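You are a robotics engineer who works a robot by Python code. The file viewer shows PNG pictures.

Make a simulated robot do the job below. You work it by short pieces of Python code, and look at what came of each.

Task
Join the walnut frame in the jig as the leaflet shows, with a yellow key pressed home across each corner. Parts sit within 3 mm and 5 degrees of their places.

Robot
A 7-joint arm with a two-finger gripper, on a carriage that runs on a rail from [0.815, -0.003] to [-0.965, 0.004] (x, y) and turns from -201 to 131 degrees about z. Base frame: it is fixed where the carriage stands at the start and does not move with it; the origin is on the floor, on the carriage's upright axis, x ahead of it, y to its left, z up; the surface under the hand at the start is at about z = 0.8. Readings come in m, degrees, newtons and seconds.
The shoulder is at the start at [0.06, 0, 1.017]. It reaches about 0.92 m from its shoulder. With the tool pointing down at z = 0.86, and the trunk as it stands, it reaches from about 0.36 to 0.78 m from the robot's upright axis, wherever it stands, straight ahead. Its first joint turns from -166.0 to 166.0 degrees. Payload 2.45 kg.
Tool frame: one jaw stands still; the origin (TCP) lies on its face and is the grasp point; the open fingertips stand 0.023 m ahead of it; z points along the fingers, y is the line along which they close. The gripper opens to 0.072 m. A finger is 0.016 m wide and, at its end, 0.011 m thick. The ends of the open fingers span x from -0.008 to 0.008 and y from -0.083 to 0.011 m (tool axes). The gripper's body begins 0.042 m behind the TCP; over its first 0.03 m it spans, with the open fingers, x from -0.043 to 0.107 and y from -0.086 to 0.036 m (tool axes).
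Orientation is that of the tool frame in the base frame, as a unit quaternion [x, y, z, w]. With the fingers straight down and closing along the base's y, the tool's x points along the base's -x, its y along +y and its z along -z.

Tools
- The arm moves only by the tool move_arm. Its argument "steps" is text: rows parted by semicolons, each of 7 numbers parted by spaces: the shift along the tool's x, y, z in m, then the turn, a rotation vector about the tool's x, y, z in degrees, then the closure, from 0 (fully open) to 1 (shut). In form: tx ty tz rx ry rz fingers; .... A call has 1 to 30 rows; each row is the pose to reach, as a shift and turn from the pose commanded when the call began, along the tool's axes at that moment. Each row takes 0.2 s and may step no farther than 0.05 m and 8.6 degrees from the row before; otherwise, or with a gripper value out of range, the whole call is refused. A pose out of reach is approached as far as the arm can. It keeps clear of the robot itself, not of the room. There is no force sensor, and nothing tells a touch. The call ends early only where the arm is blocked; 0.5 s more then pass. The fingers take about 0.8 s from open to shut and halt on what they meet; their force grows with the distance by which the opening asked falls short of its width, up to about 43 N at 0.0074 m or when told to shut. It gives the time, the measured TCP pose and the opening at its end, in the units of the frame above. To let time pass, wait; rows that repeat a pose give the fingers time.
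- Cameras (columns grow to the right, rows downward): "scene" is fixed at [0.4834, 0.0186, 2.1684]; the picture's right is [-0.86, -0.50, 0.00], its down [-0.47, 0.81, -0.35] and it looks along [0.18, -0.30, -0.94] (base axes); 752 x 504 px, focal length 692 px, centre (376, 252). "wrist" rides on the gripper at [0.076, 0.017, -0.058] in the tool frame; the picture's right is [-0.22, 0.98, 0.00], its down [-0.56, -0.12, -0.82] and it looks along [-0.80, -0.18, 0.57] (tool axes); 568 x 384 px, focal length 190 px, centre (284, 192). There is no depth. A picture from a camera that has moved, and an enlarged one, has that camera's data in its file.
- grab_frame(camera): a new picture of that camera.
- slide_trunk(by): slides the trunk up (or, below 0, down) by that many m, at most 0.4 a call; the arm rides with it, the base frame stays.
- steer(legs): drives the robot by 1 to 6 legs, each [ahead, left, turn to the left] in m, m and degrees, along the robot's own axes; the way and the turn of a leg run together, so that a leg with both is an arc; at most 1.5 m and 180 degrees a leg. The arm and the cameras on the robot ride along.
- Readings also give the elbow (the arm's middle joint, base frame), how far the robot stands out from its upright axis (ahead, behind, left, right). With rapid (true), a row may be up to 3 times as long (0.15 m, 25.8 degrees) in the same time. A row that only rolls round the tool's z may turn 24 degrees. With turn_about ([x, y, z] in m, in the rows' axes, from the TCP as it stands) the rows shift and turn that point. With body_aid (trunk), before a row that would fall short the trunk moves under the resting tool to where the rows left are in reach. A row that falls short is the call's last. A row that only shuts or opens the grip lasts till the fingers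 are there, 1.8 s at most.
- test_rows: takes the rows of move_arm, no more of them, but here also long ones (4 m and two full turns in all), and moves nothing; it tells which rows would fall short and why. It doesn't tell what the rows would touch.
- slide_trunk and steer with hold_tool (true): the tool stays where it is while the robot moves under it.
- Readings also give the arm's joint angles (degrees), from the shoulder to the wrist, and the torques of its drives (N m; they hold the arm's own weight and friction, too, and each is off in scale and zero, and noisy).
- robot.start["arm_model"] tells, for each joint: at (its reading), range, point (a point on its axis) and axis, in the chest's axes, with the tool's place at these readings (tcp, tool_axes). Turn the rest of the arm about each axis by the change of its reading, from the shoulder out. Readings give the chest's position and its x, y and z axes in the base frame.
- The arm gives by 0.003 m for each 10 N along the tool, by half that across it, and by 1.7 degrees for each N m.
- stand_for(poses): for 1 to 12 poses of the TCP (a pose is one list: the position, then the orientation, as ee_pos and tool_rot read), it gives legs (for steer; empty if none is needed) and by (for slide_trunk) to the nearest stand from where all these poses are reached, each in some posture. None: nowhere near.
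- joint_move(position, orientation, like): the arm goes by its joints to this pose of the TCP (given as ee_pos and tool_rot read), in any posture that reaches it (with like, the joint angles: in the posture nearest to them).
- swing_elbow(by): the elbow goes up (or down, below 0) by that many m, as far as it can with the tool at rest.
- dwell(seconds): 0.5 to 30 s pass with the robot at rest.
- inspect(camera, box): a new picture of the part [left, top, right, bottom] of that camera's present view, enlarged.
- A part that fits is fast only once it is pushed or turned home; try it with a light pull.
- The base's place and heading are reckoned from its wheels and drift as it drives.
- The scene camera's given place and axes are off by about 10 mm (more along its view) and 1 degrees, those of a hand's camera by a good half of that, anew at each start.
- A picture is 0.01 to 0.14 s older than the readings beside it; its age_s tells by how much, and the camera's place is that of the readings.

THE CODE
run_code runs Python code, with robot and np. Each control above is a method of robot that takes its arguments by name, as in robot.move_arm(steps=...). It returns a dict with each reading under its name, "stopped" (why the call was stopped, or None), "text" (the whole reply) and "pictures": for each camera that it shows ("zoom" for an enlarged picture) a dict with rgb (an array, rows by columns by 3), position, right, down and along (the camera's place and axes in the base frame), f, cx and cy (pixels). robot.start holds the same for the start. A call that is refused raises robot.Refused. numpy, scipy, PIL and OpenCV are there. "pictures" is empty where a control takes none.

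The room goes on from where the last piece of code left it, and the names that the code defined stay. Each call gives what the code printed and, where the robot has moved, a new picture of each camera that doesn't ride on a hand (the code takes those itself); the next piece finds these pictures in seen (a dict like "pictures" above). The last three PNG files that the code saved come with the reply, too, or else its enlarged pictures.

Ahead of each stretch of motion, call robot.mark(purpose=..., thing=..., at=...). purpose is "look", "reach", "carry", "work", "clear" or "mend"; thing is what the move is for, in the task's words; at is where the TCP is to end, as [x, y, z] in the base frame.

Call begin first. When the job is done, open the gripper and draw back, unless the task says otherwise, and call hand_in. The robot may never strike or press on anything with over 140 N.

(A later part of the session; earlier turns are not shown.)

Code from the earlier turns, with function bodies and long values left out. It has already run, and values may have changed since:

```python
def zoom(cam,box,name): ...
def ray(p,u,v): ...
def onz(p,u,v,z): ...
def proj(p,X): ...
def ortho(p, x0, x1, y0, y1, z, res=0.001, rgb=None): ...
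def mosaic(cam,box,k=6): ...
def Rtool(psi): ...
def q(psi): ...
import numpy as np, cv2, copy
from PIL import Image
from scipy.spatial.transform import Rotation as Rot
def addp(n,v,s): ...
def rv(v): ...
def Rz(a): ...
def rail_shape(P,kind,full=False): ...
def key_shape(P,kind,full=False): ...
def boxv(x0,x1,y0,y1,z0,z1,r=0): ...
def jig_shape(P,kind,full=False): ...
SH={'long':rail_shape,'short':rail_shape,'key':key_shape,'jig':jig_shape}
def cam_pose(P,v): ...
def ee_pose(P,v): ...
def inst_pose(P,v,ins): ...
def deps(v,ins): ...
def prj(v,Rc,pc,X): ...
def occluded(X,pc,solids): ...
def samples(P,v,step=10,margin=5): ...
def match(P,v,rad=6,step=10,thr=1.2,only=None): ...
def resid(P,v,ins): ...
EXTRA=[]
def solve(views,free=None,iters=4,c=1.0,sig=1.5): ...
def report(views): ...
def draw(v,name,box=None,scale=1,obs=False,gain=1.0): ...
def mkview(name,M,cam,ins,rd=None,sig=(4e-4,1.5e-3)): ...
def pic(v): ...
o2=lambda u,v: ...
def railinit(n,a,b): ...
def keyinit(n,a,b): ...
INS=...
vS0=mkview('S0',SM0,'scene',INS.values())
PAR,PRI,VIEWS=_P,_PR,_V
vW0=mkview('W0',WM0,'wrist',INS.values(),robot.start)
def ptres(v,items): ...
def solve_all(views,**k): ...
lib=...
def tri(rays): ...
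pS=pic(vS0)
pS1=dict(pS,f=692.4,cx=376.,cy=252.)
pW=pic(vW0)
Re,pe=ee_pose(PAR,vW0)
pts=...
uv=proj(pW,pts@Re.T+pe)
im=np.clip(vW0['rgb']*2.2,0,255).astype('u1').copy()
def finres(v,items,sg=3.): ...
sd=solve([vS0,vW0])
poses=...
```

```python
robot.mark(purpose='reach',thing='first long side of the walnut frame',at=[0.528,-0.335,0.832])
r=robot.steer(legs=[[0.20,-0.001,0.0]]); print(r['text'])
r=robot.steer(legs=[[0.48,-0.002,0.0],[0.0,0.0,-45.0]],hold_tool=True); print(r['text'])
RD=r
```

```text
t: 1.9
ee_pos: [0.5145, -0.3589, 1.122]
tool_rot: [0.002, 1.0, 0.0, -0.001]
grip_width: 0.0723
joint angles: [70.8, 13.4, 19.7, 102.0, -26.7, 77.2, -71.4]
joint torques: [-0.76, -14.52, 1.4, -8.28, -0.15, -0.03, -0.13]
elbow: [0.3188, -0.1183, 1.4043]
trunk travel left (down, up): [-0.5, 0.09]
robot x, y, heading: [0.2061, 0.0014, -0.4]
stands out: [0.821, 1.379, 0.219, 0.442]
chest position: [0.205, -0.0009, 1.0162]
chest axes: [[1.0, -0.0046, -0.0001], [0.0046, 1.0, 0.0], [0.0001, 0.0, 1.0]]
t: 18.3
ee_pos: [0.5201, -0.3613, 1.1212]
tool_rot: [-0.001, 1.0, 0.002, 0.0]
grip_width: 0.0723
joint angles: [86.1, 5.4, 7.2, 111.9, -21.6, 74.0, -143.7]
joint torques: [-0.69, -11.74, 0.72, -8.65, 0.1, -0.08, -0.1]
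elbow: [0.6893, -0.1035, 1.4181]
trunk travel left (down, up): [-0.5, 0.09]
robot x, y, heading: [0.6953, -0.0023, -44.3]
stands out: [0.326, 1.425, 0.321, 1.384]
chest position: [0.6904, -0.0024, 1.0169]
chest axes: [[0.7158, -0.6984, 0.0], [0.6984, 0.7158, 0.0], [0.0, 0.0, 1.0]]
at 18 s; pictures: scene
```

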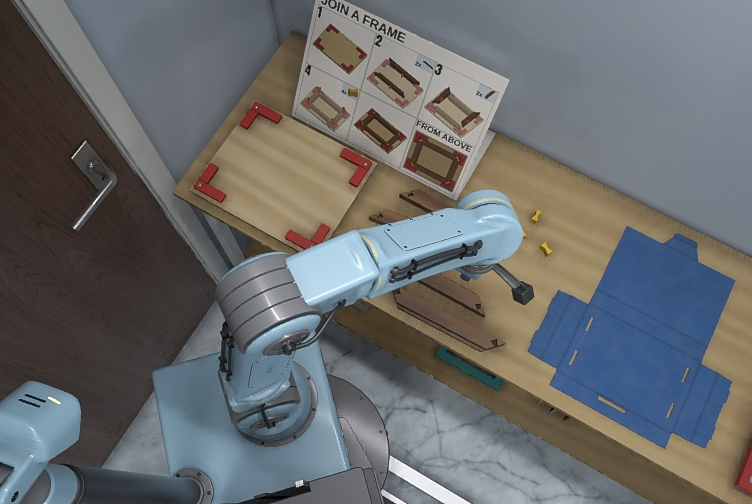

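```python
g=robot.grab_frame(camera='wrist'); print({k:v for k,v in g.items() if k!='pictures'})
w=g['pictures']['wrist']; print({k:v for k,v in w.items() if k!='rgb'})
Re=Rot.from_quat(RD['tool_rot']).as_matrix(); print(Re.T@(w['position']-RD['ee_pos'])); print(Re.T@np.c_[w['right'],w['down'],w['along']])
g2=robot.grab_frame(camera='wrist')['pictures']['wrist']; print(g2['position'],g2['right'])
WM1=mosaic('wrist',[110,0,400,260],k=4)
vW1=mkview('W1',WM1,'wrist',INS.values(),RD)
draw(vW1,'d1.png')
```

```text
{'stopped': None, 'text': 'taken', 'taken': ''}
{'position': array([ 0.4461, -0.3456,  1.179 ]), 'right': array([0.2136, 0.977 , 0.0015]), 'down': array([ 0.5617, -0.124 ,  0.8179]), 'along': array([ 0.7993, -0.1738, -0.5752]), 'f': 190.3, 'cx': 284.0, 'cy': 192.0, 'age_s': 0.05}
[ 0.074   0.0161 -0.0577]
[[-0.2156 -0.5615 -0.7989]
 [ 0.9766 -0.1219 -0.1777]
 [ 0.0024 -0.8184  0.5745]]
[ 0.4461 -0.3456  1.179 ] [0.2136 0.977  0.0015]
at 18 s; pictures: d1.png
```

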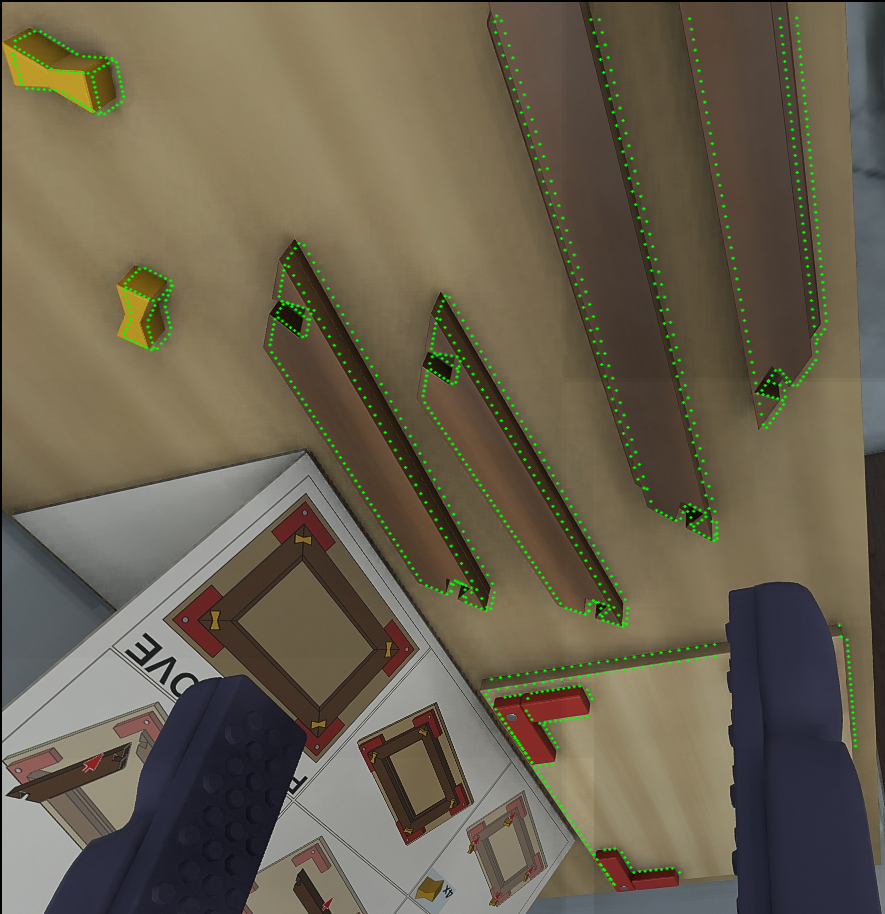

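```python
RHE=Rot.from_matrix(np.stack([vW0['Rhe'],vW1['Rhe']])).mean().as_matrix(); PHE=np.array([0.0755,0.017,-0.058])
def fuse(v):
    Re=Rot.from_quat(v['rd']['tool_rot']).as_matrix(); pe=np.array(v['rd']['ee_pos'])
    R2=v['R0']@RHE.T; Rm=Rot.from_matrix(np.stack([Re,R2])).mean().as_matrix()
    v['Re']=Rm; v['pe']=(pe+v['p0']-Rm@PHE)/2; v['Rhe']=RHE; v['phe']=PHE
    v['raw']=(Re.T@(v['p0']-pe),Rot.from_matrix(Re.T@R2).as_rotvec())
for v in(vW0,vW1): fuse(v)
PRI['ee_W0']=(np.zeros(6),np.array([.008,.008,.0006,.0017,.0017,.012])); PRI['ee_W1']=(np.zeros(6),np.array([.0006]*3+[.0017]*3))
for rad in(12,8,5,3,3):
    match(PAR,vW1,rad); sd=solve([vS0,vW0,vW1],c=rad/4,iters=3)
report([vS0,vW0,vW1])
def show(*ns):
    for n in ns: print(n,np.array2string(PAR[n]*1000,precision=2),'+-',np.array2string(sd[n]*1000,precision=2) if n in sd else '')
show('he','fin','zt','sc','Ll','r4','r3','jig','ee_W0','ee_W1')
from scipy.interpolate import CubicSpline,PchipInterpolator
def psi_of(R): return np.degrees(np.arctan2(R[1,1],R[0,1]))
def plan(R0,p0,c0,way,vmax=0.045,wmax=8.0,acc=0.016,blend=0.03,vend=None):
    """way: list of (pos, R, closure). Corner-rounded polyline, trapezoid speed; returns list of (p,R,c)."""
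    ps=[np.array(p0,float)]+[np.array(w[0],float) for w in way]; Rs=[R0]+[w[1] for w in way]; cs=[c0]+[w[2] for w in way]
    # yaw unwrapped + small tilt
    ya=[psi_of(R) for R in Rs]
    ya=[ya[0]]+[w[3] if len(w)>3 else y for w,y in zip(way,ya[1:])]
    for i in range(1,len(ya)):
        if len(way[i-1])<=3: ya[i]=ya[i-1]+(ya[i]-ya[i-1]+180)%360-180
    tl=[Rot.from_matrix(R@Rtool(y).T).as_rotvec() for R,y in zip(Rs,ya)]
    k=vmax/wmax
    Q=np.array([[*p,y*k,*t,c] for p,y,t,c in zip(ps,ya,tl,cs)])
    met=lambda d:np.maximum(np.linalg.norm(d[...,:3],axis=-1),abs(d[...,3]))
    pts=[Q[0]]
    for i in range(1,len(Q)-1):
        la,lb=met(Q[i]-Q[i-1]),met(Q[i+1]-Q[i]); b=blend[i-1] if np.ndim(blend) else blend
        a=Q[i]+(Q[i-1]-Q[i])*min(b/max(la,1e-9),.5); c=Q[i]+(Q[i+1]-Q[i])*min(b/max(lb,1e-9),.5)
        for t in np.linspace(0,1,21): pts.append((1-t)**2*a+2*t*(1-t)*Q[i]+t*t*c)
    pts.append(Q[-1]); pts=np.array(pts); s=np.r_[0,np.cumsum(met(np.diff(pts,axis=0))+1e-9)]; L=s[-1]
    for n in range(1,80):
        i=np.arange(n); st=np.minimum(np.minimum((i+.6)*acc,(n-i-.5)*(vend or acc)),vmax)
        if st.sum()>=L: break
    ss=np.cumsum(st)/st.sum()*L; Z=np.stack([np.interp(ss,s,pts[:,j]) for j in range(pts.shape[1])],1)
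    return [(z[:3],rv(z[4:7])@Rtool(z[3]/k),z[7]) for z in Z]
def rows(R0,p0,tr):
    return '; '.join(' '.join('%.5f'%x for x in [*(R0.T@(p-p0)),*np.degrees(Rot.from_matrix(R0.T@R).as_rotvec()),min(max(c,0),1)]) for p,R,c in tr)
CL=lambda w:1-w/0.0723
CMD=dict(R=None,p=None,c=0.0); LOG=[]
CMD['R'],CMD['p']=ee_pose(PAR,vW1); print(CMD, np.degrees(Rot.from_matrix(CMD['R']@Rtool(90).T).as_rotvec()))
def run(tr,test=False,quiet=False):
    global RD
    s=rows(CMD['R'],CMD['p'],tr)
    if test: print(len(tr),robot.test_rows(steps=s)['text']); return
    r=robot.move_arm(steps=s); RD=r
    CMD['p'],CMD['R'],CMD['c']=tr[-1][0].copy(),tr[-1][1].copy(),tr[-1][2]
    Rm=Rot.from_quat(r['tool_rot']).as_matrix()
    LOG.append((dict(CMD),{k:v for k,v in r.items() if k!='pictures'}))
    print('n',len(tr),'t',r['t'],'stopped',r['stopped'],'pos',r['ee_pos'],'err mm',((np.array(r['ee_pos'])-CMD['p'])*1000).round(1),'deg',np.degrees(Rot.from_matrix(Rm@CMD['R'].T).as_rotvec()).round(2),'grip',r['grip_width'],'\n  q',r['joint angles'],'tau',r['joint torques'],list(r['pictures']))
    if r['stopped']: print(r['text'])
    return r
def go(way,test=False,**k): return run(plan(CMD['R'],CMD['p'],CMD['c'],way,**k),test)
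def railgrasp(n,side,clear=0.0,h=0.011):
    x,y,a=PAR[n]; ny=np.array([-np.sin(a),np.cos(a)]); w=PAR['rail'][0]
    if side=='inner': p=np.array([x,y])+ny*(w+clear); psi=np.degrees(a)+90
    else: p=np.array([x,y])-ny*clear; psi=np.degrees(a)-90
    return np.array([*p,PAR['zt'][0]+h+0.023]),Rtool(psi)
p,R=railgrasp('r4','inner',0.004); print(p,psi_of(R))
go([(p+[0,0,0.04],R,CL(0.042))],test=True)
```

```text
S0 r4:270/0.20 r3:197/0.07 r2:186/0.10 r1:186/0.23 jig:480/0.12 k1:21/0.13 k2:19/0.18 k3:21/0.27 k4:21/0.13
W0 r4:147/0.26 r3:138/0.15 r2:99/0.11 r1:104/0.19 jig:93/0.15 k1:18/0.17 k2:21/0.26 k3:21/0.18 k4:24/0.22
W1 r4:114/0.31 r3:170/0.19 r2:115/0.12 r1:128/0.23 jig:103/0.11 k1:16/0.11 k3:24/0.28
he [-0.4  -5.63  4.32 -0.17  5.36  1.36] +- [1.03 0.75 0.97 1.6  1.45 5.92]
fin [7.71 0.45] +- [0.31 0.38]
zt [798.31] +- [3.1]
sc [-1.56 -1.2   6.02  9.45 11.6  -7.45] +- [3.56 3.46 7.73 1.5  1.6  6.04]
Ll [259.62] +- [1.98]
r4 [ 528.01 -368.11   20.99] +- [1.37 0.97 6.08]
r3 [  588.99  -401.22 -3142.52] +- [1.62 1.14 6.08]
jig [ 979.99 -463.93   -2.73] +- [4.29 3.13 6.07]
ee_W0 [-0.94 -1.09 -0.1  -0.03 -0.41 -2.8 ] +- [1.73 1.46 0.47 1.37 1.28 1.78]
ee_W1 [ 0.04 -0.01  0.09 -0.03  0.5   0.14] +- [0.6  0.6  0.47 1.38 1.28 1.67]
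{'R': array([[-1.    , -0.0031, -0.0011],
       [-0.0031,  1.    ,  0.0036],
       [ 0.0011,  0.0036, -1.    ]]), 'p': array([ 0.5209, -0.3617,  1.1211]), 'c': 0.0} [0.2047 0.063  0.1784]
[ 0.5273 -0.3345  0.8323] 91.20292126847146
9 every row is in reach
at 18 s; pictures: scene
```

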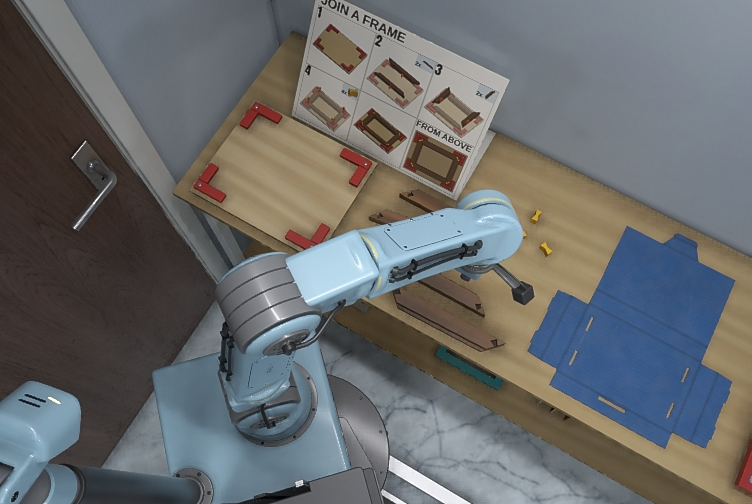

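```python
robot.mark(purpose='reach',thing='first long side of the walnut frame',at=[float(x) for x in p])
go([(p+[0,0,0.035],R,CL(0.042))])
def look(name,box=(110,0,420,290),k=4,ins=None):
    M=mosaic('wrist',list(box),k=k)
    v=mkview(name,M,'wrist',INS.values() if ins is None else ins,RD,sig=(6e-4,1.7e-3)); fuse(v); v['cmd']=dict(CMD); v['box']=box; v['k']=k
    print('raw',v['raw'])
    return v
vW2=look('W2')
draw(vW2,'d1.png',box=[0,0,1240,1160])
```

```text
n 9 t 20.6 stopped None pos [0.5274, -0.336, 0.8688] err mm [ 0.1 -1.5  1.5] deg [ 0.12 -0.23 -0.29] grip 0.0424 
  q [83.4, 29.3, 3.1, 134.9, -10.4, 18.7, -125.1] tau [-0.03, -15.98, 0.19, -4.56, -0.11, -0.22, -0.13] []
raw (array([ 0.0733,  0.0165, -0.0589]), array([-0.0017,  0.0022,  0.0005]))
at 21 s; pictures: scene, d1.png
```

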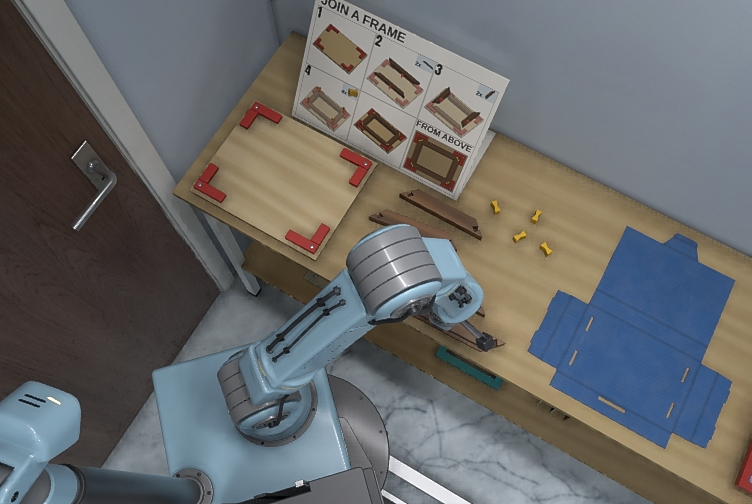

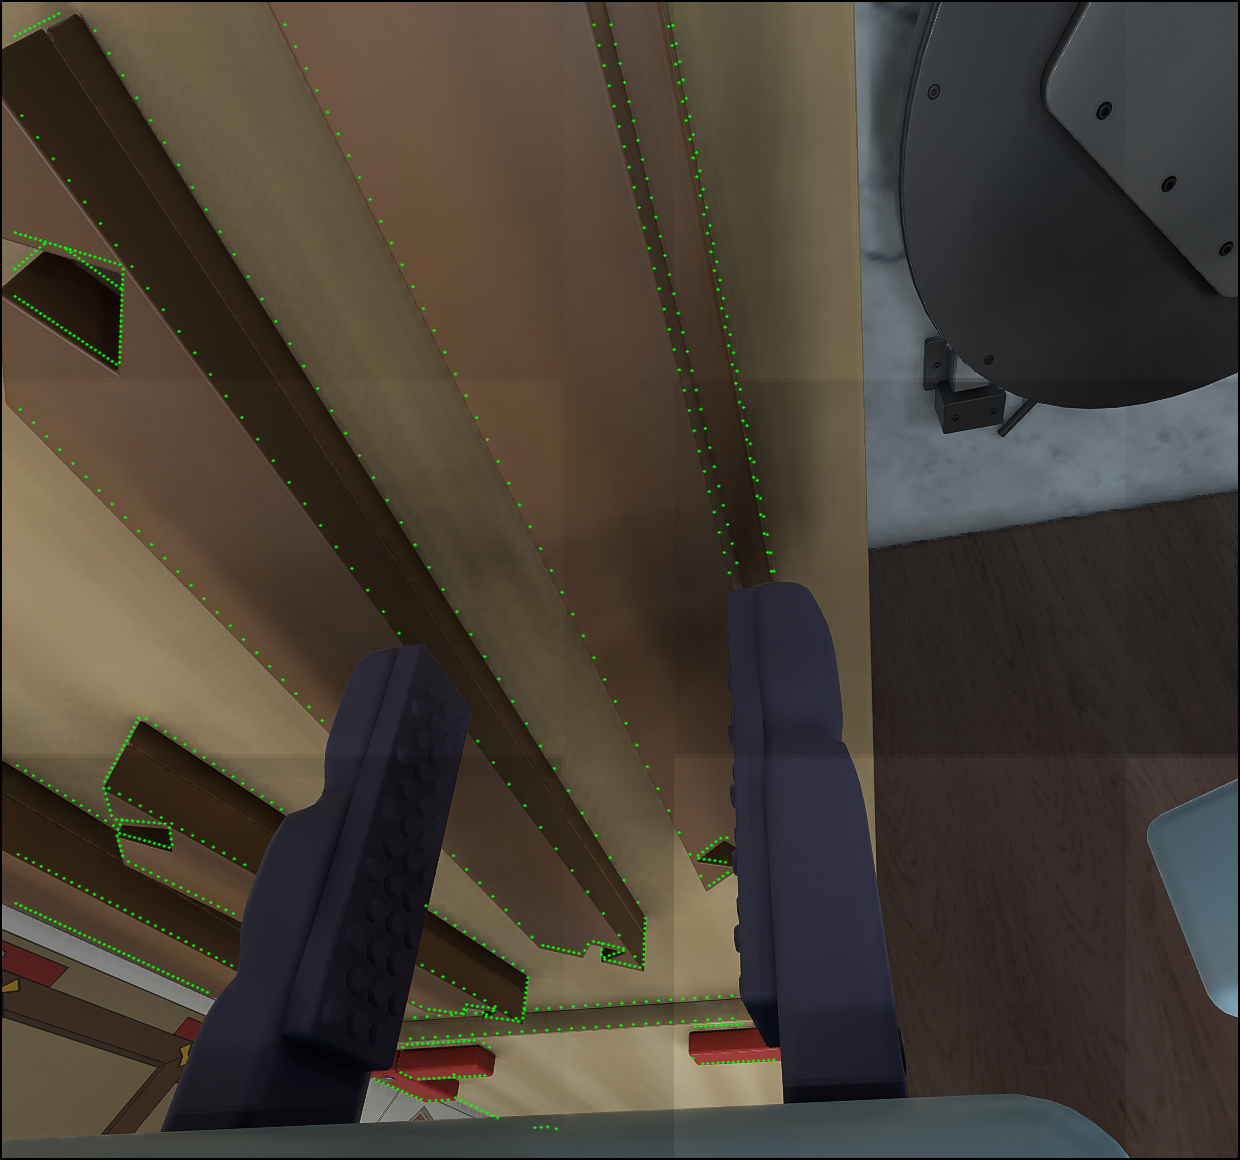

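```python
ALL=[vS0,vW0,vW1,vW2]
def refuse():
    global RHE,PHE
    ws=[v for v in VIEWS.values() if v['cam']=='wrist']
    Rold,Pold=rv(PAR['he'][3:])@RHE,PHE+PAR['he'][:3]
    old={v['name']:ee_pose(PAR,v) for v in ws}
    PHE=np.mean([v['raw'][0] for v in ws]+[[.076,.017,-.058]],0)
    RHE=Rot.from_matrix(np.stack([Rot.from_quat(v['rd']['tool_rot']).as_matrix().T@v['R0'] for v in ws])).mean().as_matrix()
    PAR['he'][:]=[*(Pold-PHE),*Rot.from_matrix(Rold@RHE.T).as_rotvec()]
    for v in ws:
        fuse(v); R,p=old[v['name']]; PAR['ee_'+v['name']][:]=[*(p-v['pe']),*Rot.from_matrix(R@v['Re'].T).as_rotvec()]
def lock(v,free=(),rads=(14,10,6,4,3)):
    for rad in rads:
        match(PAR,v,rad); solve([v],free=['ee_'+v['name'],*free],c=rad/4,iters=3)
def refit(n=2,rematch=()):
    global sd
    for i in range(n):
        for v in rematch: match(PAR,v,3)
        sd=solve(ALL,c=.75,iters=3)
refuse(); lock(vW2); refit(3,[vW2]); report(ALL)
show('he','fin','zt','sc','Ll','Ls','rail','jigd','key','r4','r3','jig','ee_W0','ee_W1','ee_W2')
def eerr(v):
    R,p=ee_pose(PAR,v); c=v['cmd']; print(v['name'],'actual',p,'psi %.2f'%psi_of(R),'tilt',np.degrees(Rot.from_matrix(R@Rtool(psi_of(R)).T).as_rotvec())[:2].round(2),'| vs cmd mm',((p-c['p'])*1000).round(2),np.degrees(Rot.from_matrix(R@c['R'].T).as_rotvec()).round(2))
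eerr(vW2)
draw(vW2,'d1.png',box=[0,0,1000,1160],gain=1.4)
```

```text
S0 r4:270/0.20 r3:197/0.10 r2:186/0.15 r1:186/0.25 jig:480/0.12 k1:21/0.13 k2:19/0.19 k3:21/0.26 k4:21/0.14
W0 r4:147/0.32 r3:138/0.16 r2:99/0.11 r1:104/0.19 jig:93/0.14 k1:18/0.16 k2:21/0.26 k3:21/0.19 k4:24/0.22
W1 r4:114/0.31 r3:170/0.21 r2:115/0.13 r1:128/0.20 jig:103/0.10 k1:16/0.11 k3:24/0.27
W2 r4:163/0.48 r3:168/0.17 r2:93/0.20 r1:56/0.43 jig:89/0.31
he [ 0.48 -5.5   4.43 -0.17  5.03  1.81] +- [1.02 0.74 0.96 1.19 1.13 5.82]
fin [7.69 0.44] +- [0.3  0.38]
zt [799.48] +- [1.3]
sc [-2.22 -2.86  3.17  9.94 11.18 -7.82] +- [3.4  2.03 3.51 1.36 1.52 5.87]
Ll [258.78] +- [0.77]
Ls [199.05] +- [0.61]
rail [29.52  6.12 21.65  8.13 21.37  3.65  7.18 12.78 13.54] +- [0.09 0.04 0.09 0.16 0.09 0.08 0.09 0.07 0.14]
jigd [159.88 129.78  11.13 130.95 100.86  20.74  50.53  45.52  13.     1.71] +- [0.52 0.39 0.14 0.44 0.31 0.17 0.25 0.22 0.2  0.26]
key [24.44 12.35  5.7  19.13] +- [0.18 0.19 0.3  0.22]
r4 [ 527.65 -367.95   20.24] +- [1.09 0.78 5.89]
r3 [  588.41  -400.98 -3142.87] +- [1.12 0.9  5.89]
jig [ 978.28 -463.72   -3.27] +- [1.95 2.86 5.89]
ee_W0 [-0.01 -1.   -0.06 -0.12 -0.62 -2.77] +- [0.77 1.36 0.46 1.21 1.06 1.28]
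ee_W1 [ 0.23 -0.04  0.13 -0.05  0.09  0.28] +- [0.46 0.46 0.45 1.23 1.12 1.24]
ee_W2 [-0.19  0.04 -0.08  0.14  0.6  -0.19] +- [0.46 0.46 0.57 1.16 1.07 1.23]
W2 actual [ 0.5278 -0.3361  0.869 ] psi 90.90 tilt [ 0.16 -0.15] | vs cmd mm [ 0.5  -1.58  1.73] [ 0.16 -0.15 -0.31]
at 21 s; pictures: d1.png
```

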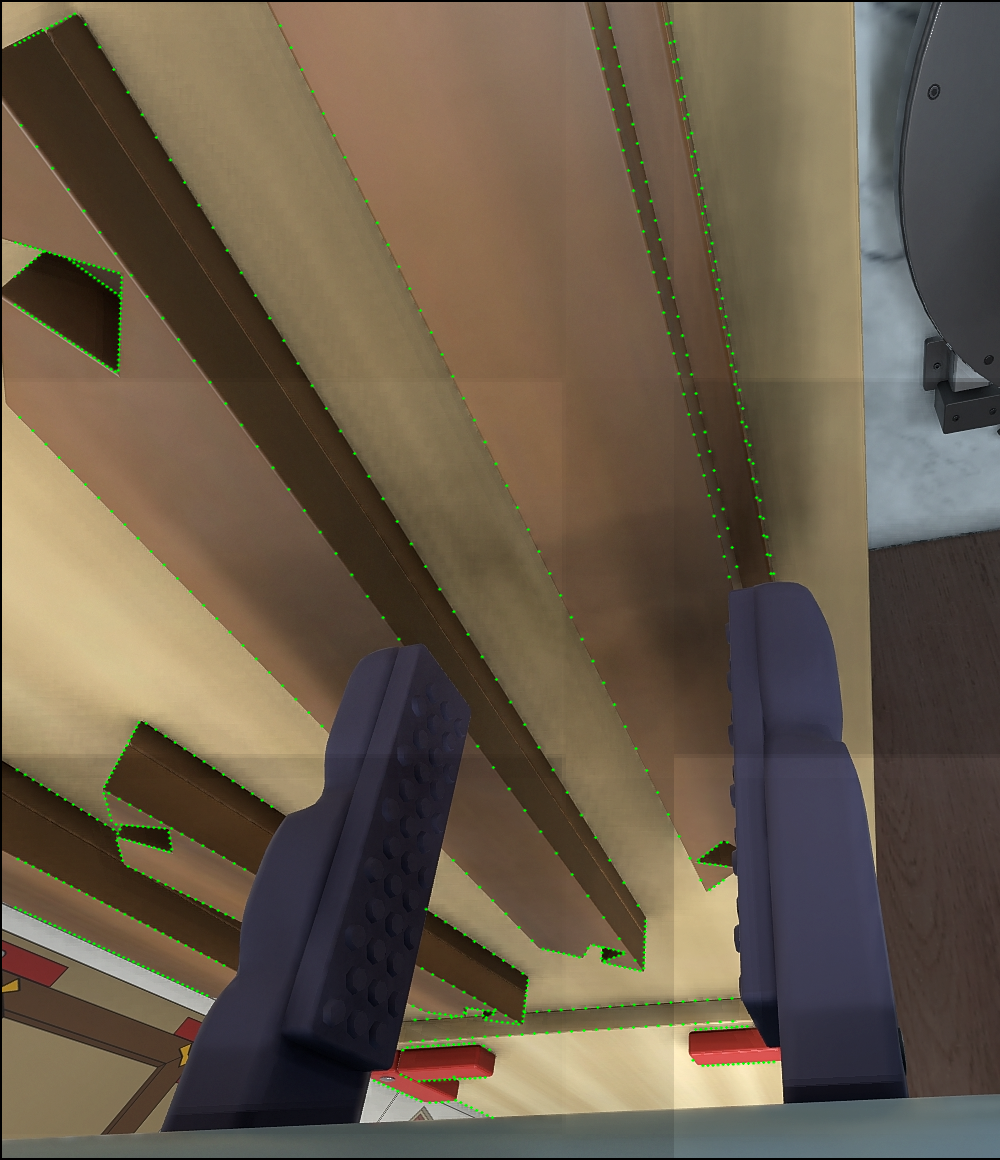

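```python
CHAIN=dict(R=CMD['R'].copy(),p=CMD['p'].copy())
_run=run
def run(tr,test=False):
    if not test:
        R0,p0=CMD['R'],CMD['p']
        dR,dp=R0.T@tr[-1][1],R0.T@(tr[-1][0]-p0)
    r=_run(tr,test)
    if not test:
        CHAIN['p']=CHAIN['p']+CHAIN['R']@dp; CHAIN['R']=CHAIN['R']@dR; CMD['chain']=(CHAIN['R'].copy(),CHAIN['p'].copy())
    return r
def sync(v):
    CMD['R'],CMD['p']=ee_pose(PAR,v)
def path(way,start=None,**k):
    p0,R0,c0=start if start is not None else (CMD['p'],CMD['R'],CMD['c'])
    return plan(R0,p0,c0,way,**k)
sync(vW2)
p,R=railgrasp('r4','inner',0.0005); p2,_=railgrasp('r4','inner',0.0025); print(p,psi_of(R))
robot.mark(purpose='reach',thing='first long side of the walnut frame',at=[float(x) for x in p])
tr=path([(p2+[0,0,0.008],R,CL(0.042)),(p,R,CL(0.040))],blend=0.006,acc=0.008)
tr+=[(p,R,CL(0.020))]
run(tr)
vW3=look('W3'); lock(vW3,free=[]); report([vW3]); eerr(vW3)
draw(vW3,'d1.png',box=[0,0,1240,1160],gain=1.4)
```

```text
[ 0.527  -0.3379  0.8335] 91.15956588025502
n 6 t 22.6 stopped None pos [0.5267, -0.3366, 0.8318] err mm [-0.3  1.3 -1.7] deg [-0.11 -0.    0.1 ] grip 0.0291 
  q [82.9, 35.2, 2.2, 135.1, -9.8, 11.2, -122.6] tau [-0.38, -17.88, -0.08, -3.46, -0.07, -0.22, -0.11] []
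raw (array([ 0.0749,  0.0164, -0.0581]), array([-0.0003, -0.0015, -0.0022]))
W3 r4:60/1.76 r3:107/0.23 r2:106/0.18 r1:56/0.33 jig:46/0.29
W3 actual [ 0.5262 -0.3374  0.8308] psi 91.39 tilt [-0.27 -0.2 ] | vs cmd mm [-0.85  0.56 -2.64] [-0.27 -0.2   0.23]
at 23 s; pictures: scene, d1.png
```

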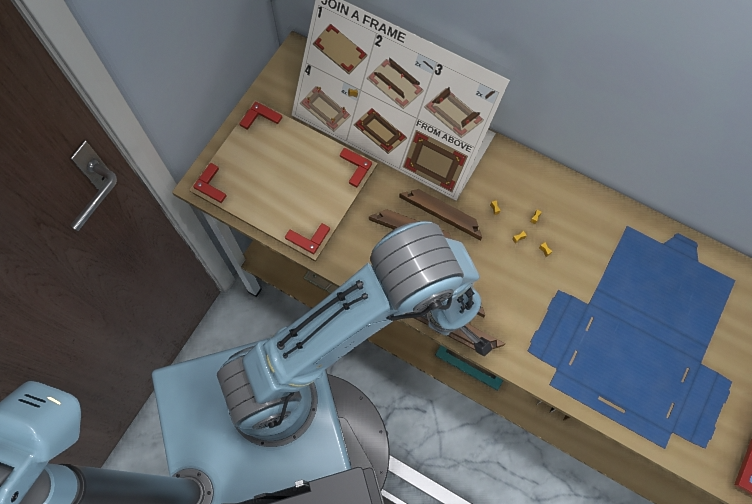

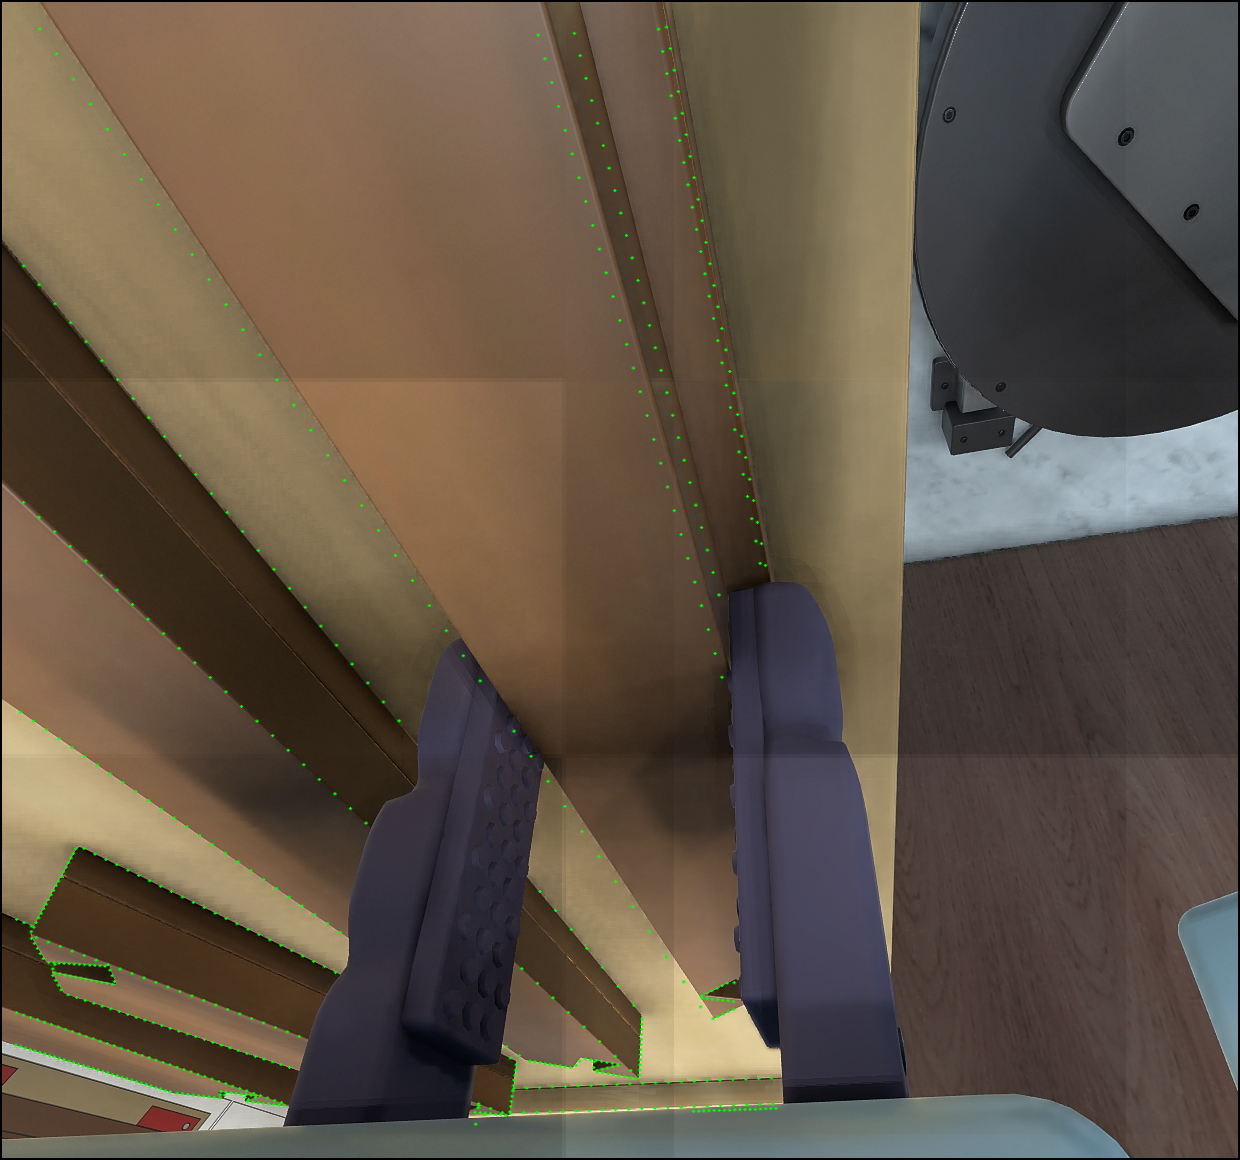

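```python
def attach(n,v,name):
    ins=INS.pop(n); R,p=inst_pose(PAR,v,ins); Re,pe=ee_pose(PAR,v)
    addp(name,[*(Re.T@(p-pe)),0,0,0],[.001,.002,.001,.01,.006,.01]); INS[name]=(ins[0],name,'tool',Re.T@R)
    v['ins']=list(INS.values())
attach('r4',vW3,'h4'); lock(vW3,free=['h4']); ALL.append(vW3); refit(2,[vW3]); report([vW3]); show('h4','he','zt'); eerr(vW3)
def jigT():
    j=PAR['jig']; return Rz(j[2]),np.array([j[0],j[1],PAR['zt'][0]+PAR['jigd'][2]])
def held(n):
    a=PAR[n]; return rv(a[3:])@INS[n][3],a[:3].copy()
def tcp_for(n,xyz,yaw):
    Rj,pj=jigT(); Ro=Rj@Rz(yaw); po=pj+Rj@np.array(xyz); Rh,ph=held(n)
    R=Ro@Rh.T; return po-R@ph,R
def injig(v,n):
    Rj,pj=jigT(); R,p=inst_pose(PAR,v,[i for i in v['ins'] if i[1]==n][0]); R=Rj.T@R; y=np.arctan2(R[1,0],R[0,0])
    print(n,'in jig mm',(Rj.T@(p-pj)*1000).round(2),'yaw %.2f'%np.degrees(y),'tilt(own x,y)',np.degrees(Rot.from_matrix(Rz(-y)@R).as_rotvec())[:2].round(2))
sync(vW3)
pf,R=tcp_for('h4',[0,-0.1003,0],0); p=pf+[0,0,0.019]; print(p,psi_of(R))
way=[(CMD['p']+[0,0,0.06],CMD['R'],CMD['c']),(p+[0,0,0.03],R,CMD['c']),(p,R,CMD['c'])]
go(way,test=True,blend=[0.03,0.03],vend=0.008)
robot.mark(purpose='carry',thing='first long side of the walnut frame',at=[float(x) for x in pf])
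go(way,blend=[0.03,0.03],vend=0.008)
vW4=look('W4'); draw(vW4,'d1.png',box=[0,0,1240,1160],gain=1.3)
```

```text
W3 r3:107/0.18 r2:105/0.30 r1:55/0.19 jig:49/0.15 h4:148/0.24
h4 [ -0.67 -29.61  31.8    9.66  -0.43  -1.83] +- [0.82 0.45 0.63 3.07 2.24 5.01]
he [ 0.6  -5.31  4.31  0.12  4.59  2.78] +- [0.75 0.6  0.67 0.99 0.96 5.01]
zt [799.86] +- [0.84]
W3 actual [ 0.5262 -0.3367  0.8317] psi 91.31 tilt [-0.17 -0.09] | vs cmd mm [-0.83  1.22 -1.79] [-0.17 -0.09  0.15]
[ 0.977  -0.5349  0.8619] 89.88315179763686
17 every row is in reach
n 17 t 26.4 stopped None pos [0.979, -0.5313, 0.8616] err mm [ 2.   3.6 -0.3] deg [-0.17  0.28  0.46] grip 0.02 
  q [18.6, 45.4, -0.2, 96.4, -11.7, 44.5, -74.8] tau [-0.45, -23.89, 0.1, -6.46, -0.12, -0.15, -0.1] []
raw (array([ 0.0728,  0.0161, -0.058 ]), array([ 0.0025, -0.0004,  0.0016]))
at 26 s; pictures: scene, d1.png
```

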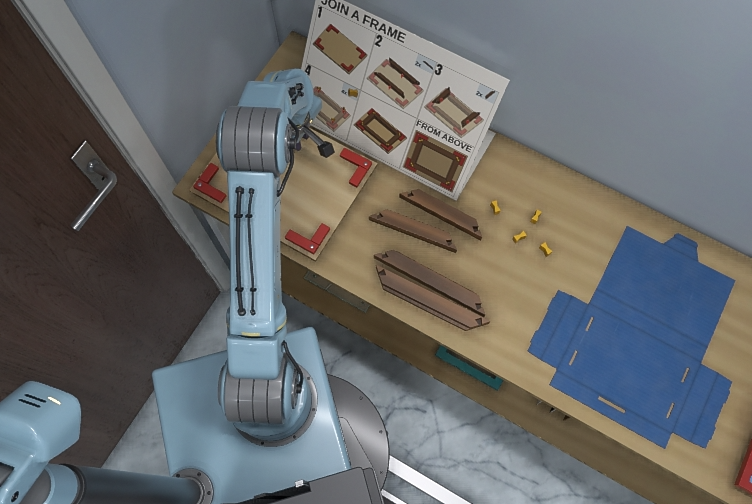

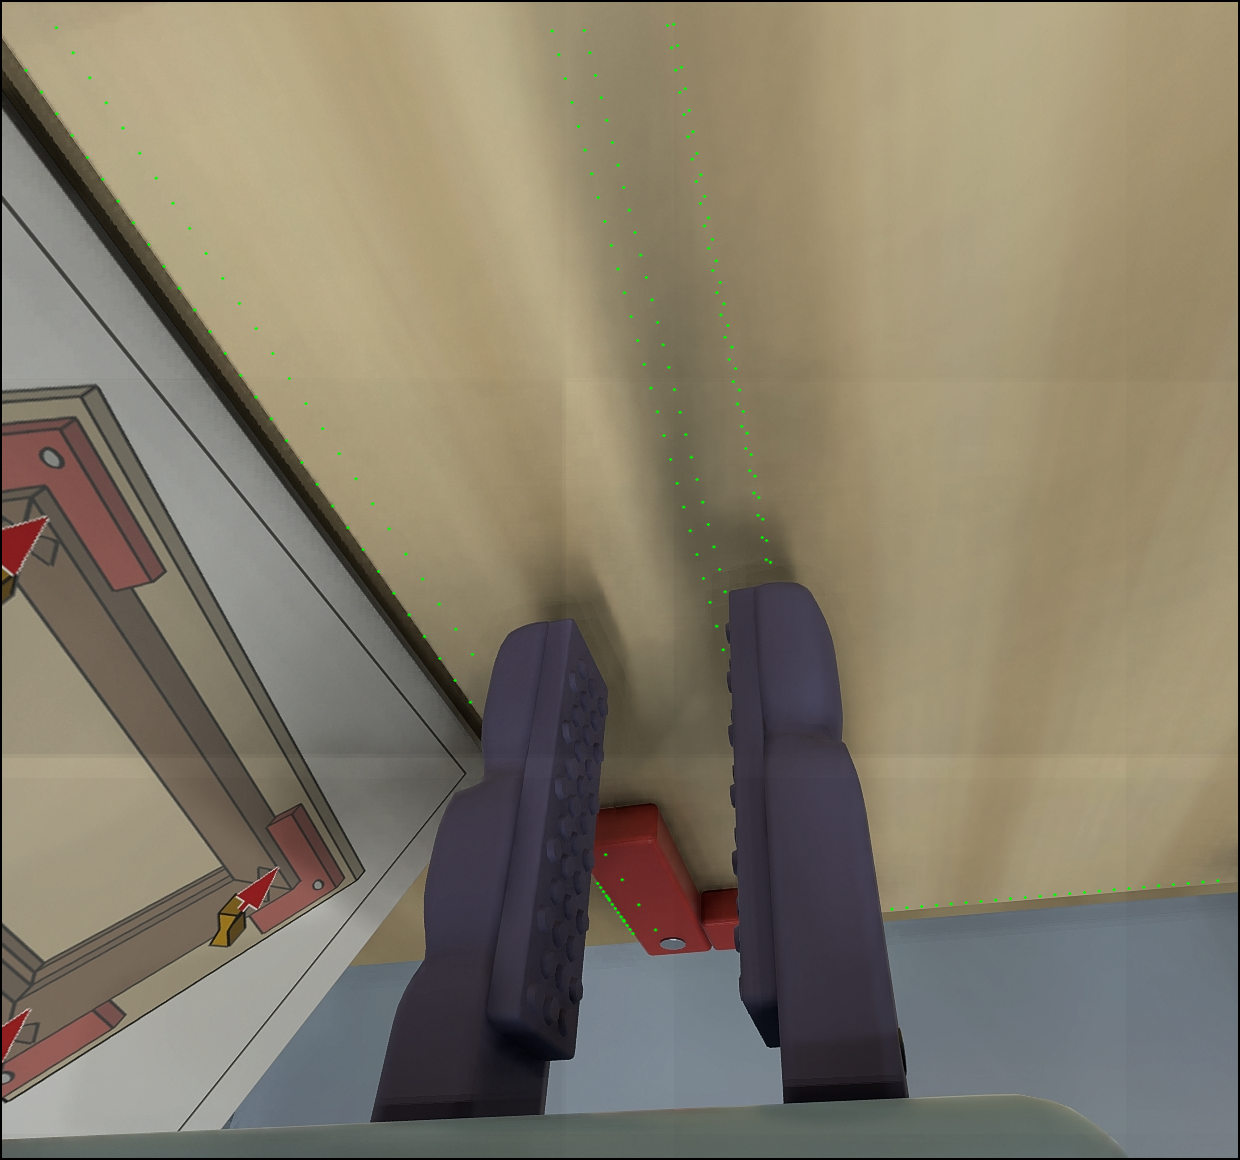

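```python
SM1=mosaic('scene',[300,170,560,370])
Image.fromarray(ortho(SM1 | {k:pic(vS0)[k] for k in('position','right','down','along')},0.40,0.82,-0.62,-0.30,0.8215,0.0003)).save('o2.png')
Image.fromarray(SM1['rgb'][400:1050,380:1250]).save('o1.png')
im=np.clip(vW3['rgb'][540:900,380:900]*2.2,0,255).astype('u1'); Image.fromarray(cv2.resize(im,None,fx=2.2,fy=2.2,interpolation=cv2.INTER_CUBIC)).save('o3.png')
tr=plan(*ee_pose(PAR,vW3),CL(.02),way,blend=[0.03,0.03],vend=0.008)
for p_,R_,c_ in tr: print(p_,round(psi_of(R_),1),round(c_,3))
```

```text
[ 0.5262 -0.3367  0.841 ] 91.3 0.723
[ 0.5264 -0.3368  0.8658] 91.3 0.723
[ 0.5498 -0.3471  0.8915] 91.2 0.723
[ 0.5898 -0.3647  0.8917] 91.1 0.723
[ 0.6298 -0.3822  0.8917] 91.0 0.723
[ 0.6697 -0.3998  0.8918] 90.9 0.723
[ 0.7097 -0.4174  0.8918] 90.7 0.723
[ 0.7497 -0.4349  0.8918] 90.6 0.723
[ 0.7896 -0.4525  0.8918] 90.5 0.723
[ 0.8296 -0.4701  0.8918] 90.3 0.723
[ 0.8696 -0.4876  0.8918] 90.2 0.723
[ 0.9087 -0.5048  0.8919] 90.1 0.723
[ 0.9406 -0.5189  0.8919] 90.0 0.723
[ 0.9654 -0.5297  0.8901] 89.9 0.723
[ 0.977  -0.5349  0.8774] 89.9 0.723
[ 0.977  -0.5349  0.8658] 89.9 0.723
[ 0.977  -0.5349  0.8619] 89.9 0.723
at 26 s; pictures: o2.png, o1.png, o3.png
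```

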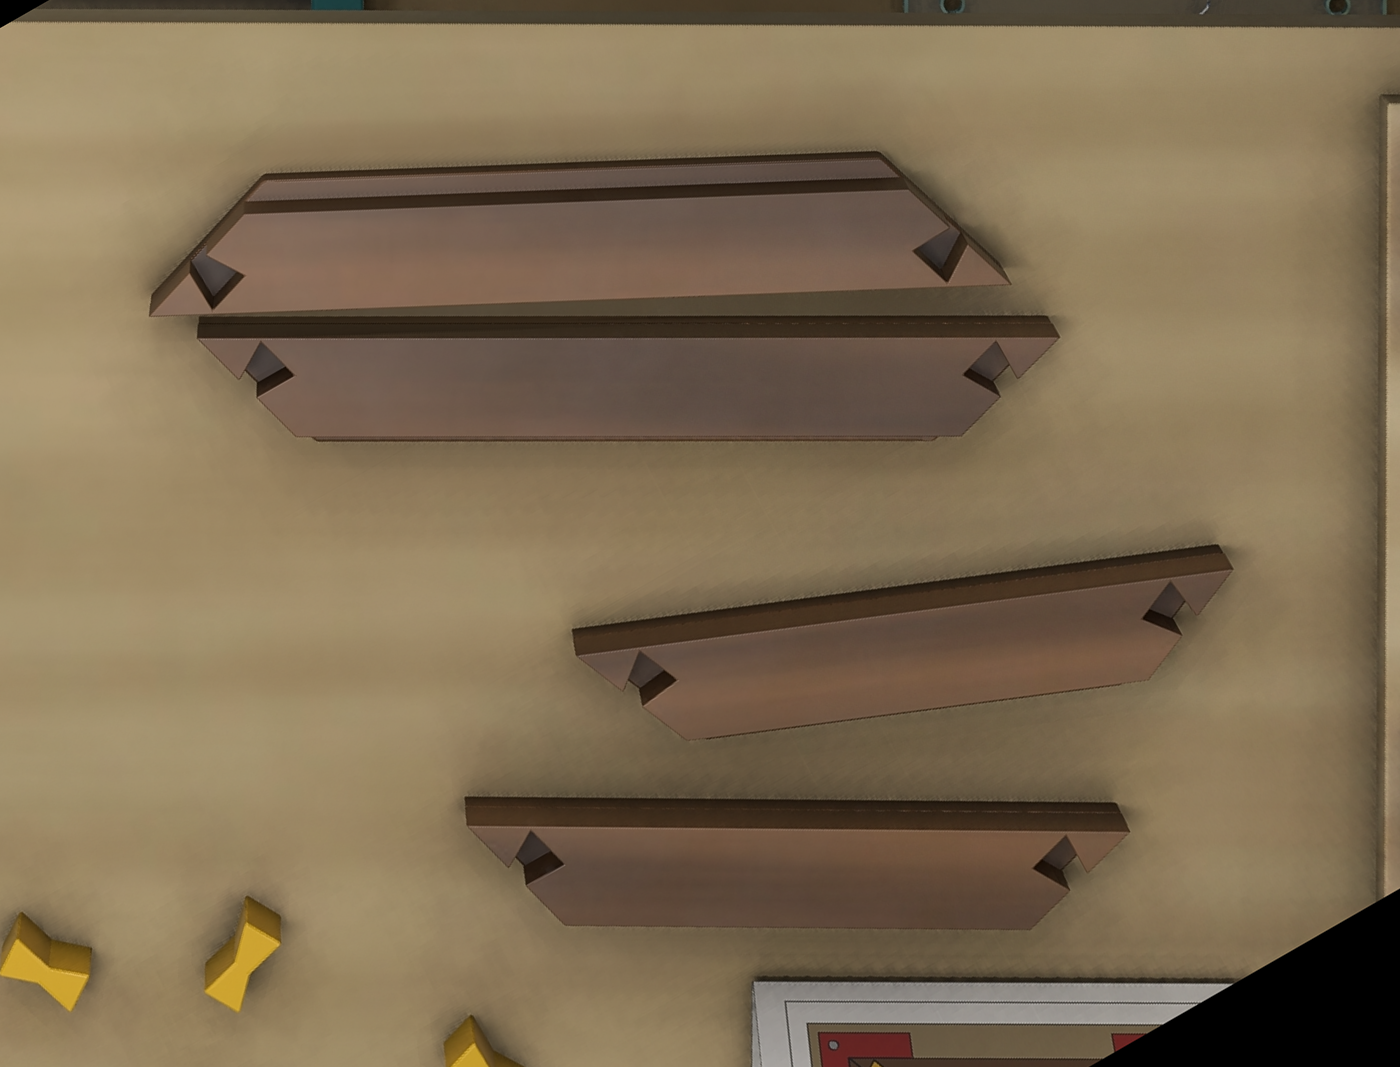

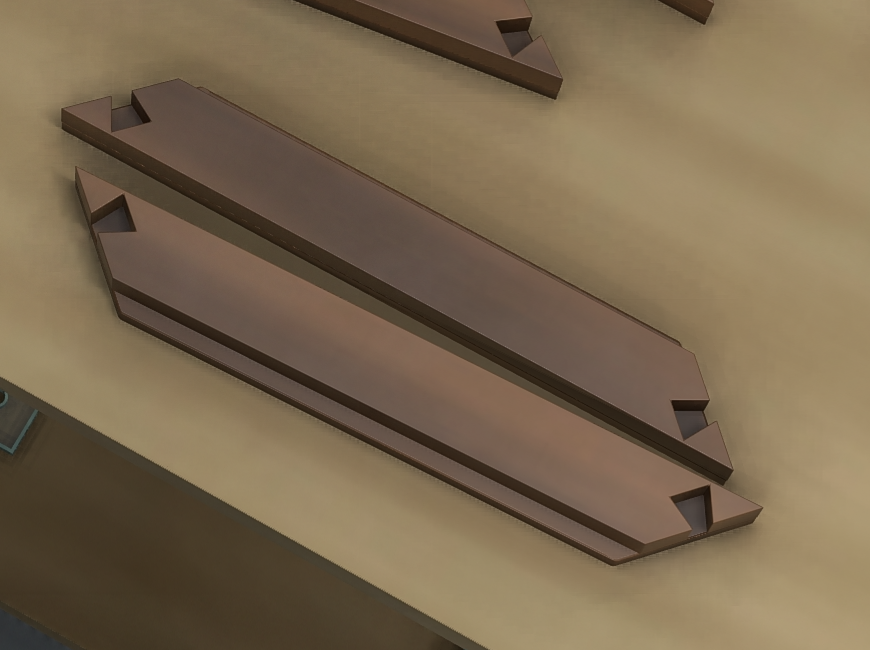

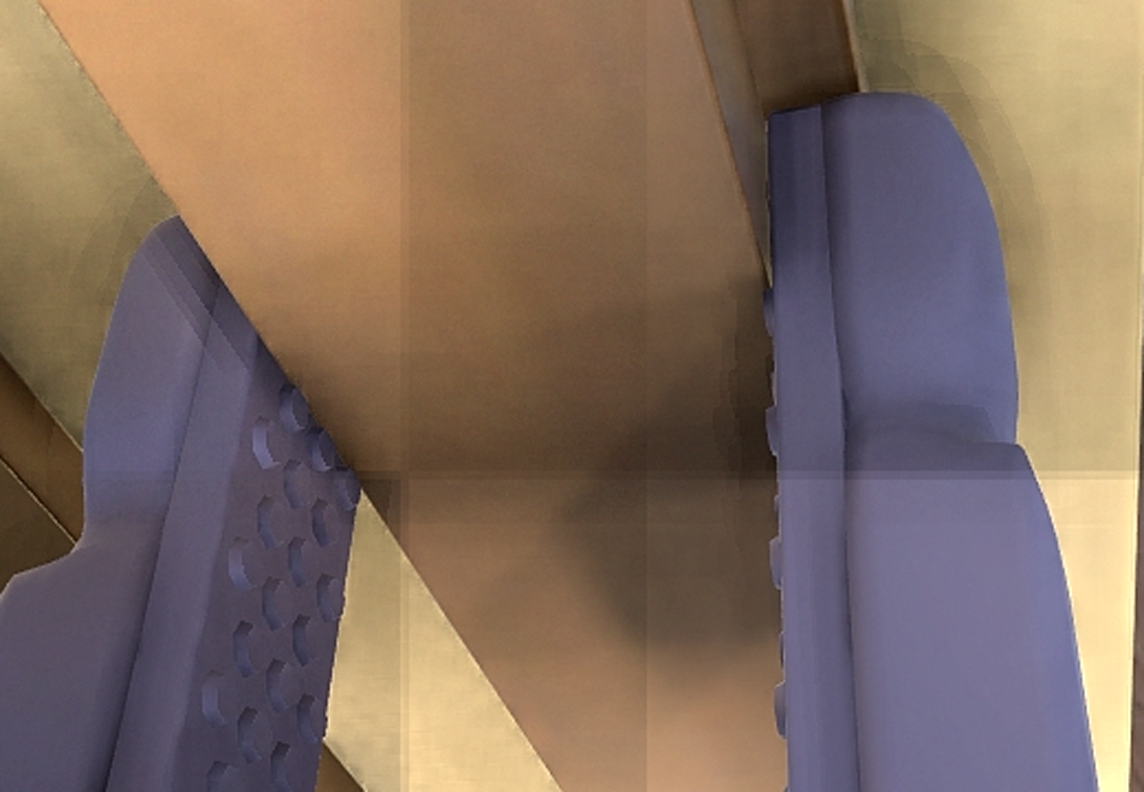

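```python
INS.pop('h4'); addp('r4b',[0.574,-0.390,0.036],[.02,.02,.1]); INS['r4b']=('long','r4b','table')
addp('r3b',PAR['r3'],[.02,.02,.1])
vS1=mkview('S1',SM1,'scene',[INS['r4b'],('long','r3b','table'),INS['r2'],INS['r1'],INS['k1'],INS['k2'],INS['k3'],INS['k4']])
for rad in(6,4,3): match(PAR,vS1,rad); solve([vS1],free=['r4b','r3b'],c=rad/4)
report([vS1]); show('r4b','r3b','r3')
vW4['ins']=[INS['jig']]; lock(vW4); ALL+=[vW4]; refuse(); refit(3,[vW4,vW3]); report([vW4]); show('he','zt','jig','jigd','Ll','rail')
for v in (vW2,vW3,vW4): eerr(v)
# finger profile
h=PAR['he']; Rc=rv(h[3:])@RHE; pc=PHE+h[:3]
pT=dict(position=pc,right=Rc[:,0],down=Rc[:,1],along=Rc[:,2],f=vW3['f'],cx=vW3['cx'],cy=vW3['cy'])
def onx(u,v,x):
    d=ray(pT,u,v); return (pc+d*(x-pc[0])/d[0])*1000
for uv in[(730,591),(754,587),(790,582),(808,592),(830,637),(838,680),(842,730),(847,743),(865,795),(882,900)]: print(uv,onx(*uv,.0075).round(1),onx(*uv,.004).round(1))
print(np.array([l[1]['joint angles'] for l in LOG]))
draw(vW4,'d1.png',box=[0,0,1240,1160],gain=1.3)
```

```text
S1 r4b:271/0.12 r3b:197/0.11 r2:186/0.15 r1:185/0.23 k1:21/0.11 k2:19/0.18 k3:21/0.18 k4:21/0.12
r4b [ 573.95 -389.89   37.09] +- 
r3b [  588.43  -401.19 -3140.4 ] +- 
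r3 [  588.44  -400.93 -3143.85] +- [0.8  0.68 5.09]
W4 jig:79/0.11
he [ 1.01 -5.08  4.25  0.21  4.58  1.99] +- [0.68 0.49 0.66 0.93 0.92 1.72]
zt [799.87] +- [0.8]
jig [ 978.76 -463.55   -3.1 ] +- [1.14 0.77 1.5 ]
jigd [160.09 129.89  11.12 131.11 100.91  20.81  50.62  45.57  12.94   1.77] +- [0.33 0.24 0.11 0.29 0.21 0.16 0.22 0.2  0.18 0.25]
Ll [258.97] +- [0.48]
rail [29.58  6.05 21.66  8.15 21.39  3.65  7.18 12.78 13.54] +- [0.06 0.04 0.06 0.15 0.07 0.08 0.09 0.06 0.14]
W2 actual [ 0.528  -0.3361  0.8692] psi 90.92 tilt [ 0.2  -0.12] | vs cmd mm [ 0.69 -1.56  1.92] [ 0.2  -0.11 -0.29]
W3 actual [ 0.5262 -0.3366  0.8317] psi 91.32 tilt [-0.14 -0.07] | vs cmd mm [-0.87  1.3  -1.77] [-0.14 -0.07  0.16]
W4 actual [ 0.9796 -0.5316  0.8612] psi 90.26 tilt [0.05 0.12] | vs cmd mm [ 2.52  3.25 -0.68] [-0.24  0.28  0.37]
(730, 591) [ 7.5  0.7 23.3] [ 4.   0.2 27.3]
(754, 587) [ 7.5  3.9 23.3] [ 4.   3.5 27.2]
(790, 582) [ 7.5  8.6 23.1] [ 4.   8.5 27. ]
(808, 592) [ 7.5 10.8 20.6] [ 4.  10.7 24.5]
(830, 637) [ 7.5 12.7 12.2] [ 4.  12.8 15.6]
(838, 680) [ 7.5 13.   5.2] [ 4.  13.   8.3]
(842, 730) [ 7.5 12.6 -2.1] [ 4.  12.7  0.6]
(847, 743) [ 7.5 13.  -3.9] [ 4.  13.1 -1.3]
(865, 795) [  7.5  14.1 -10.8] [ 4.  14.2 -8.6]
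(882, 900) [  7.5  14.2 -22.6] [  4.   14.3 -21. ]
[[  83.4   29.3    3.1  134.9  -10.4   18.7 -125.1]
 [  82.9   35.2    2.2  135.1   -9.8   11.2 -122.6]
 [  18.6   45.4   -0.2   96.4  -11.7   44.5  -74.8]]
at 26 s; pictures: d1.png
```

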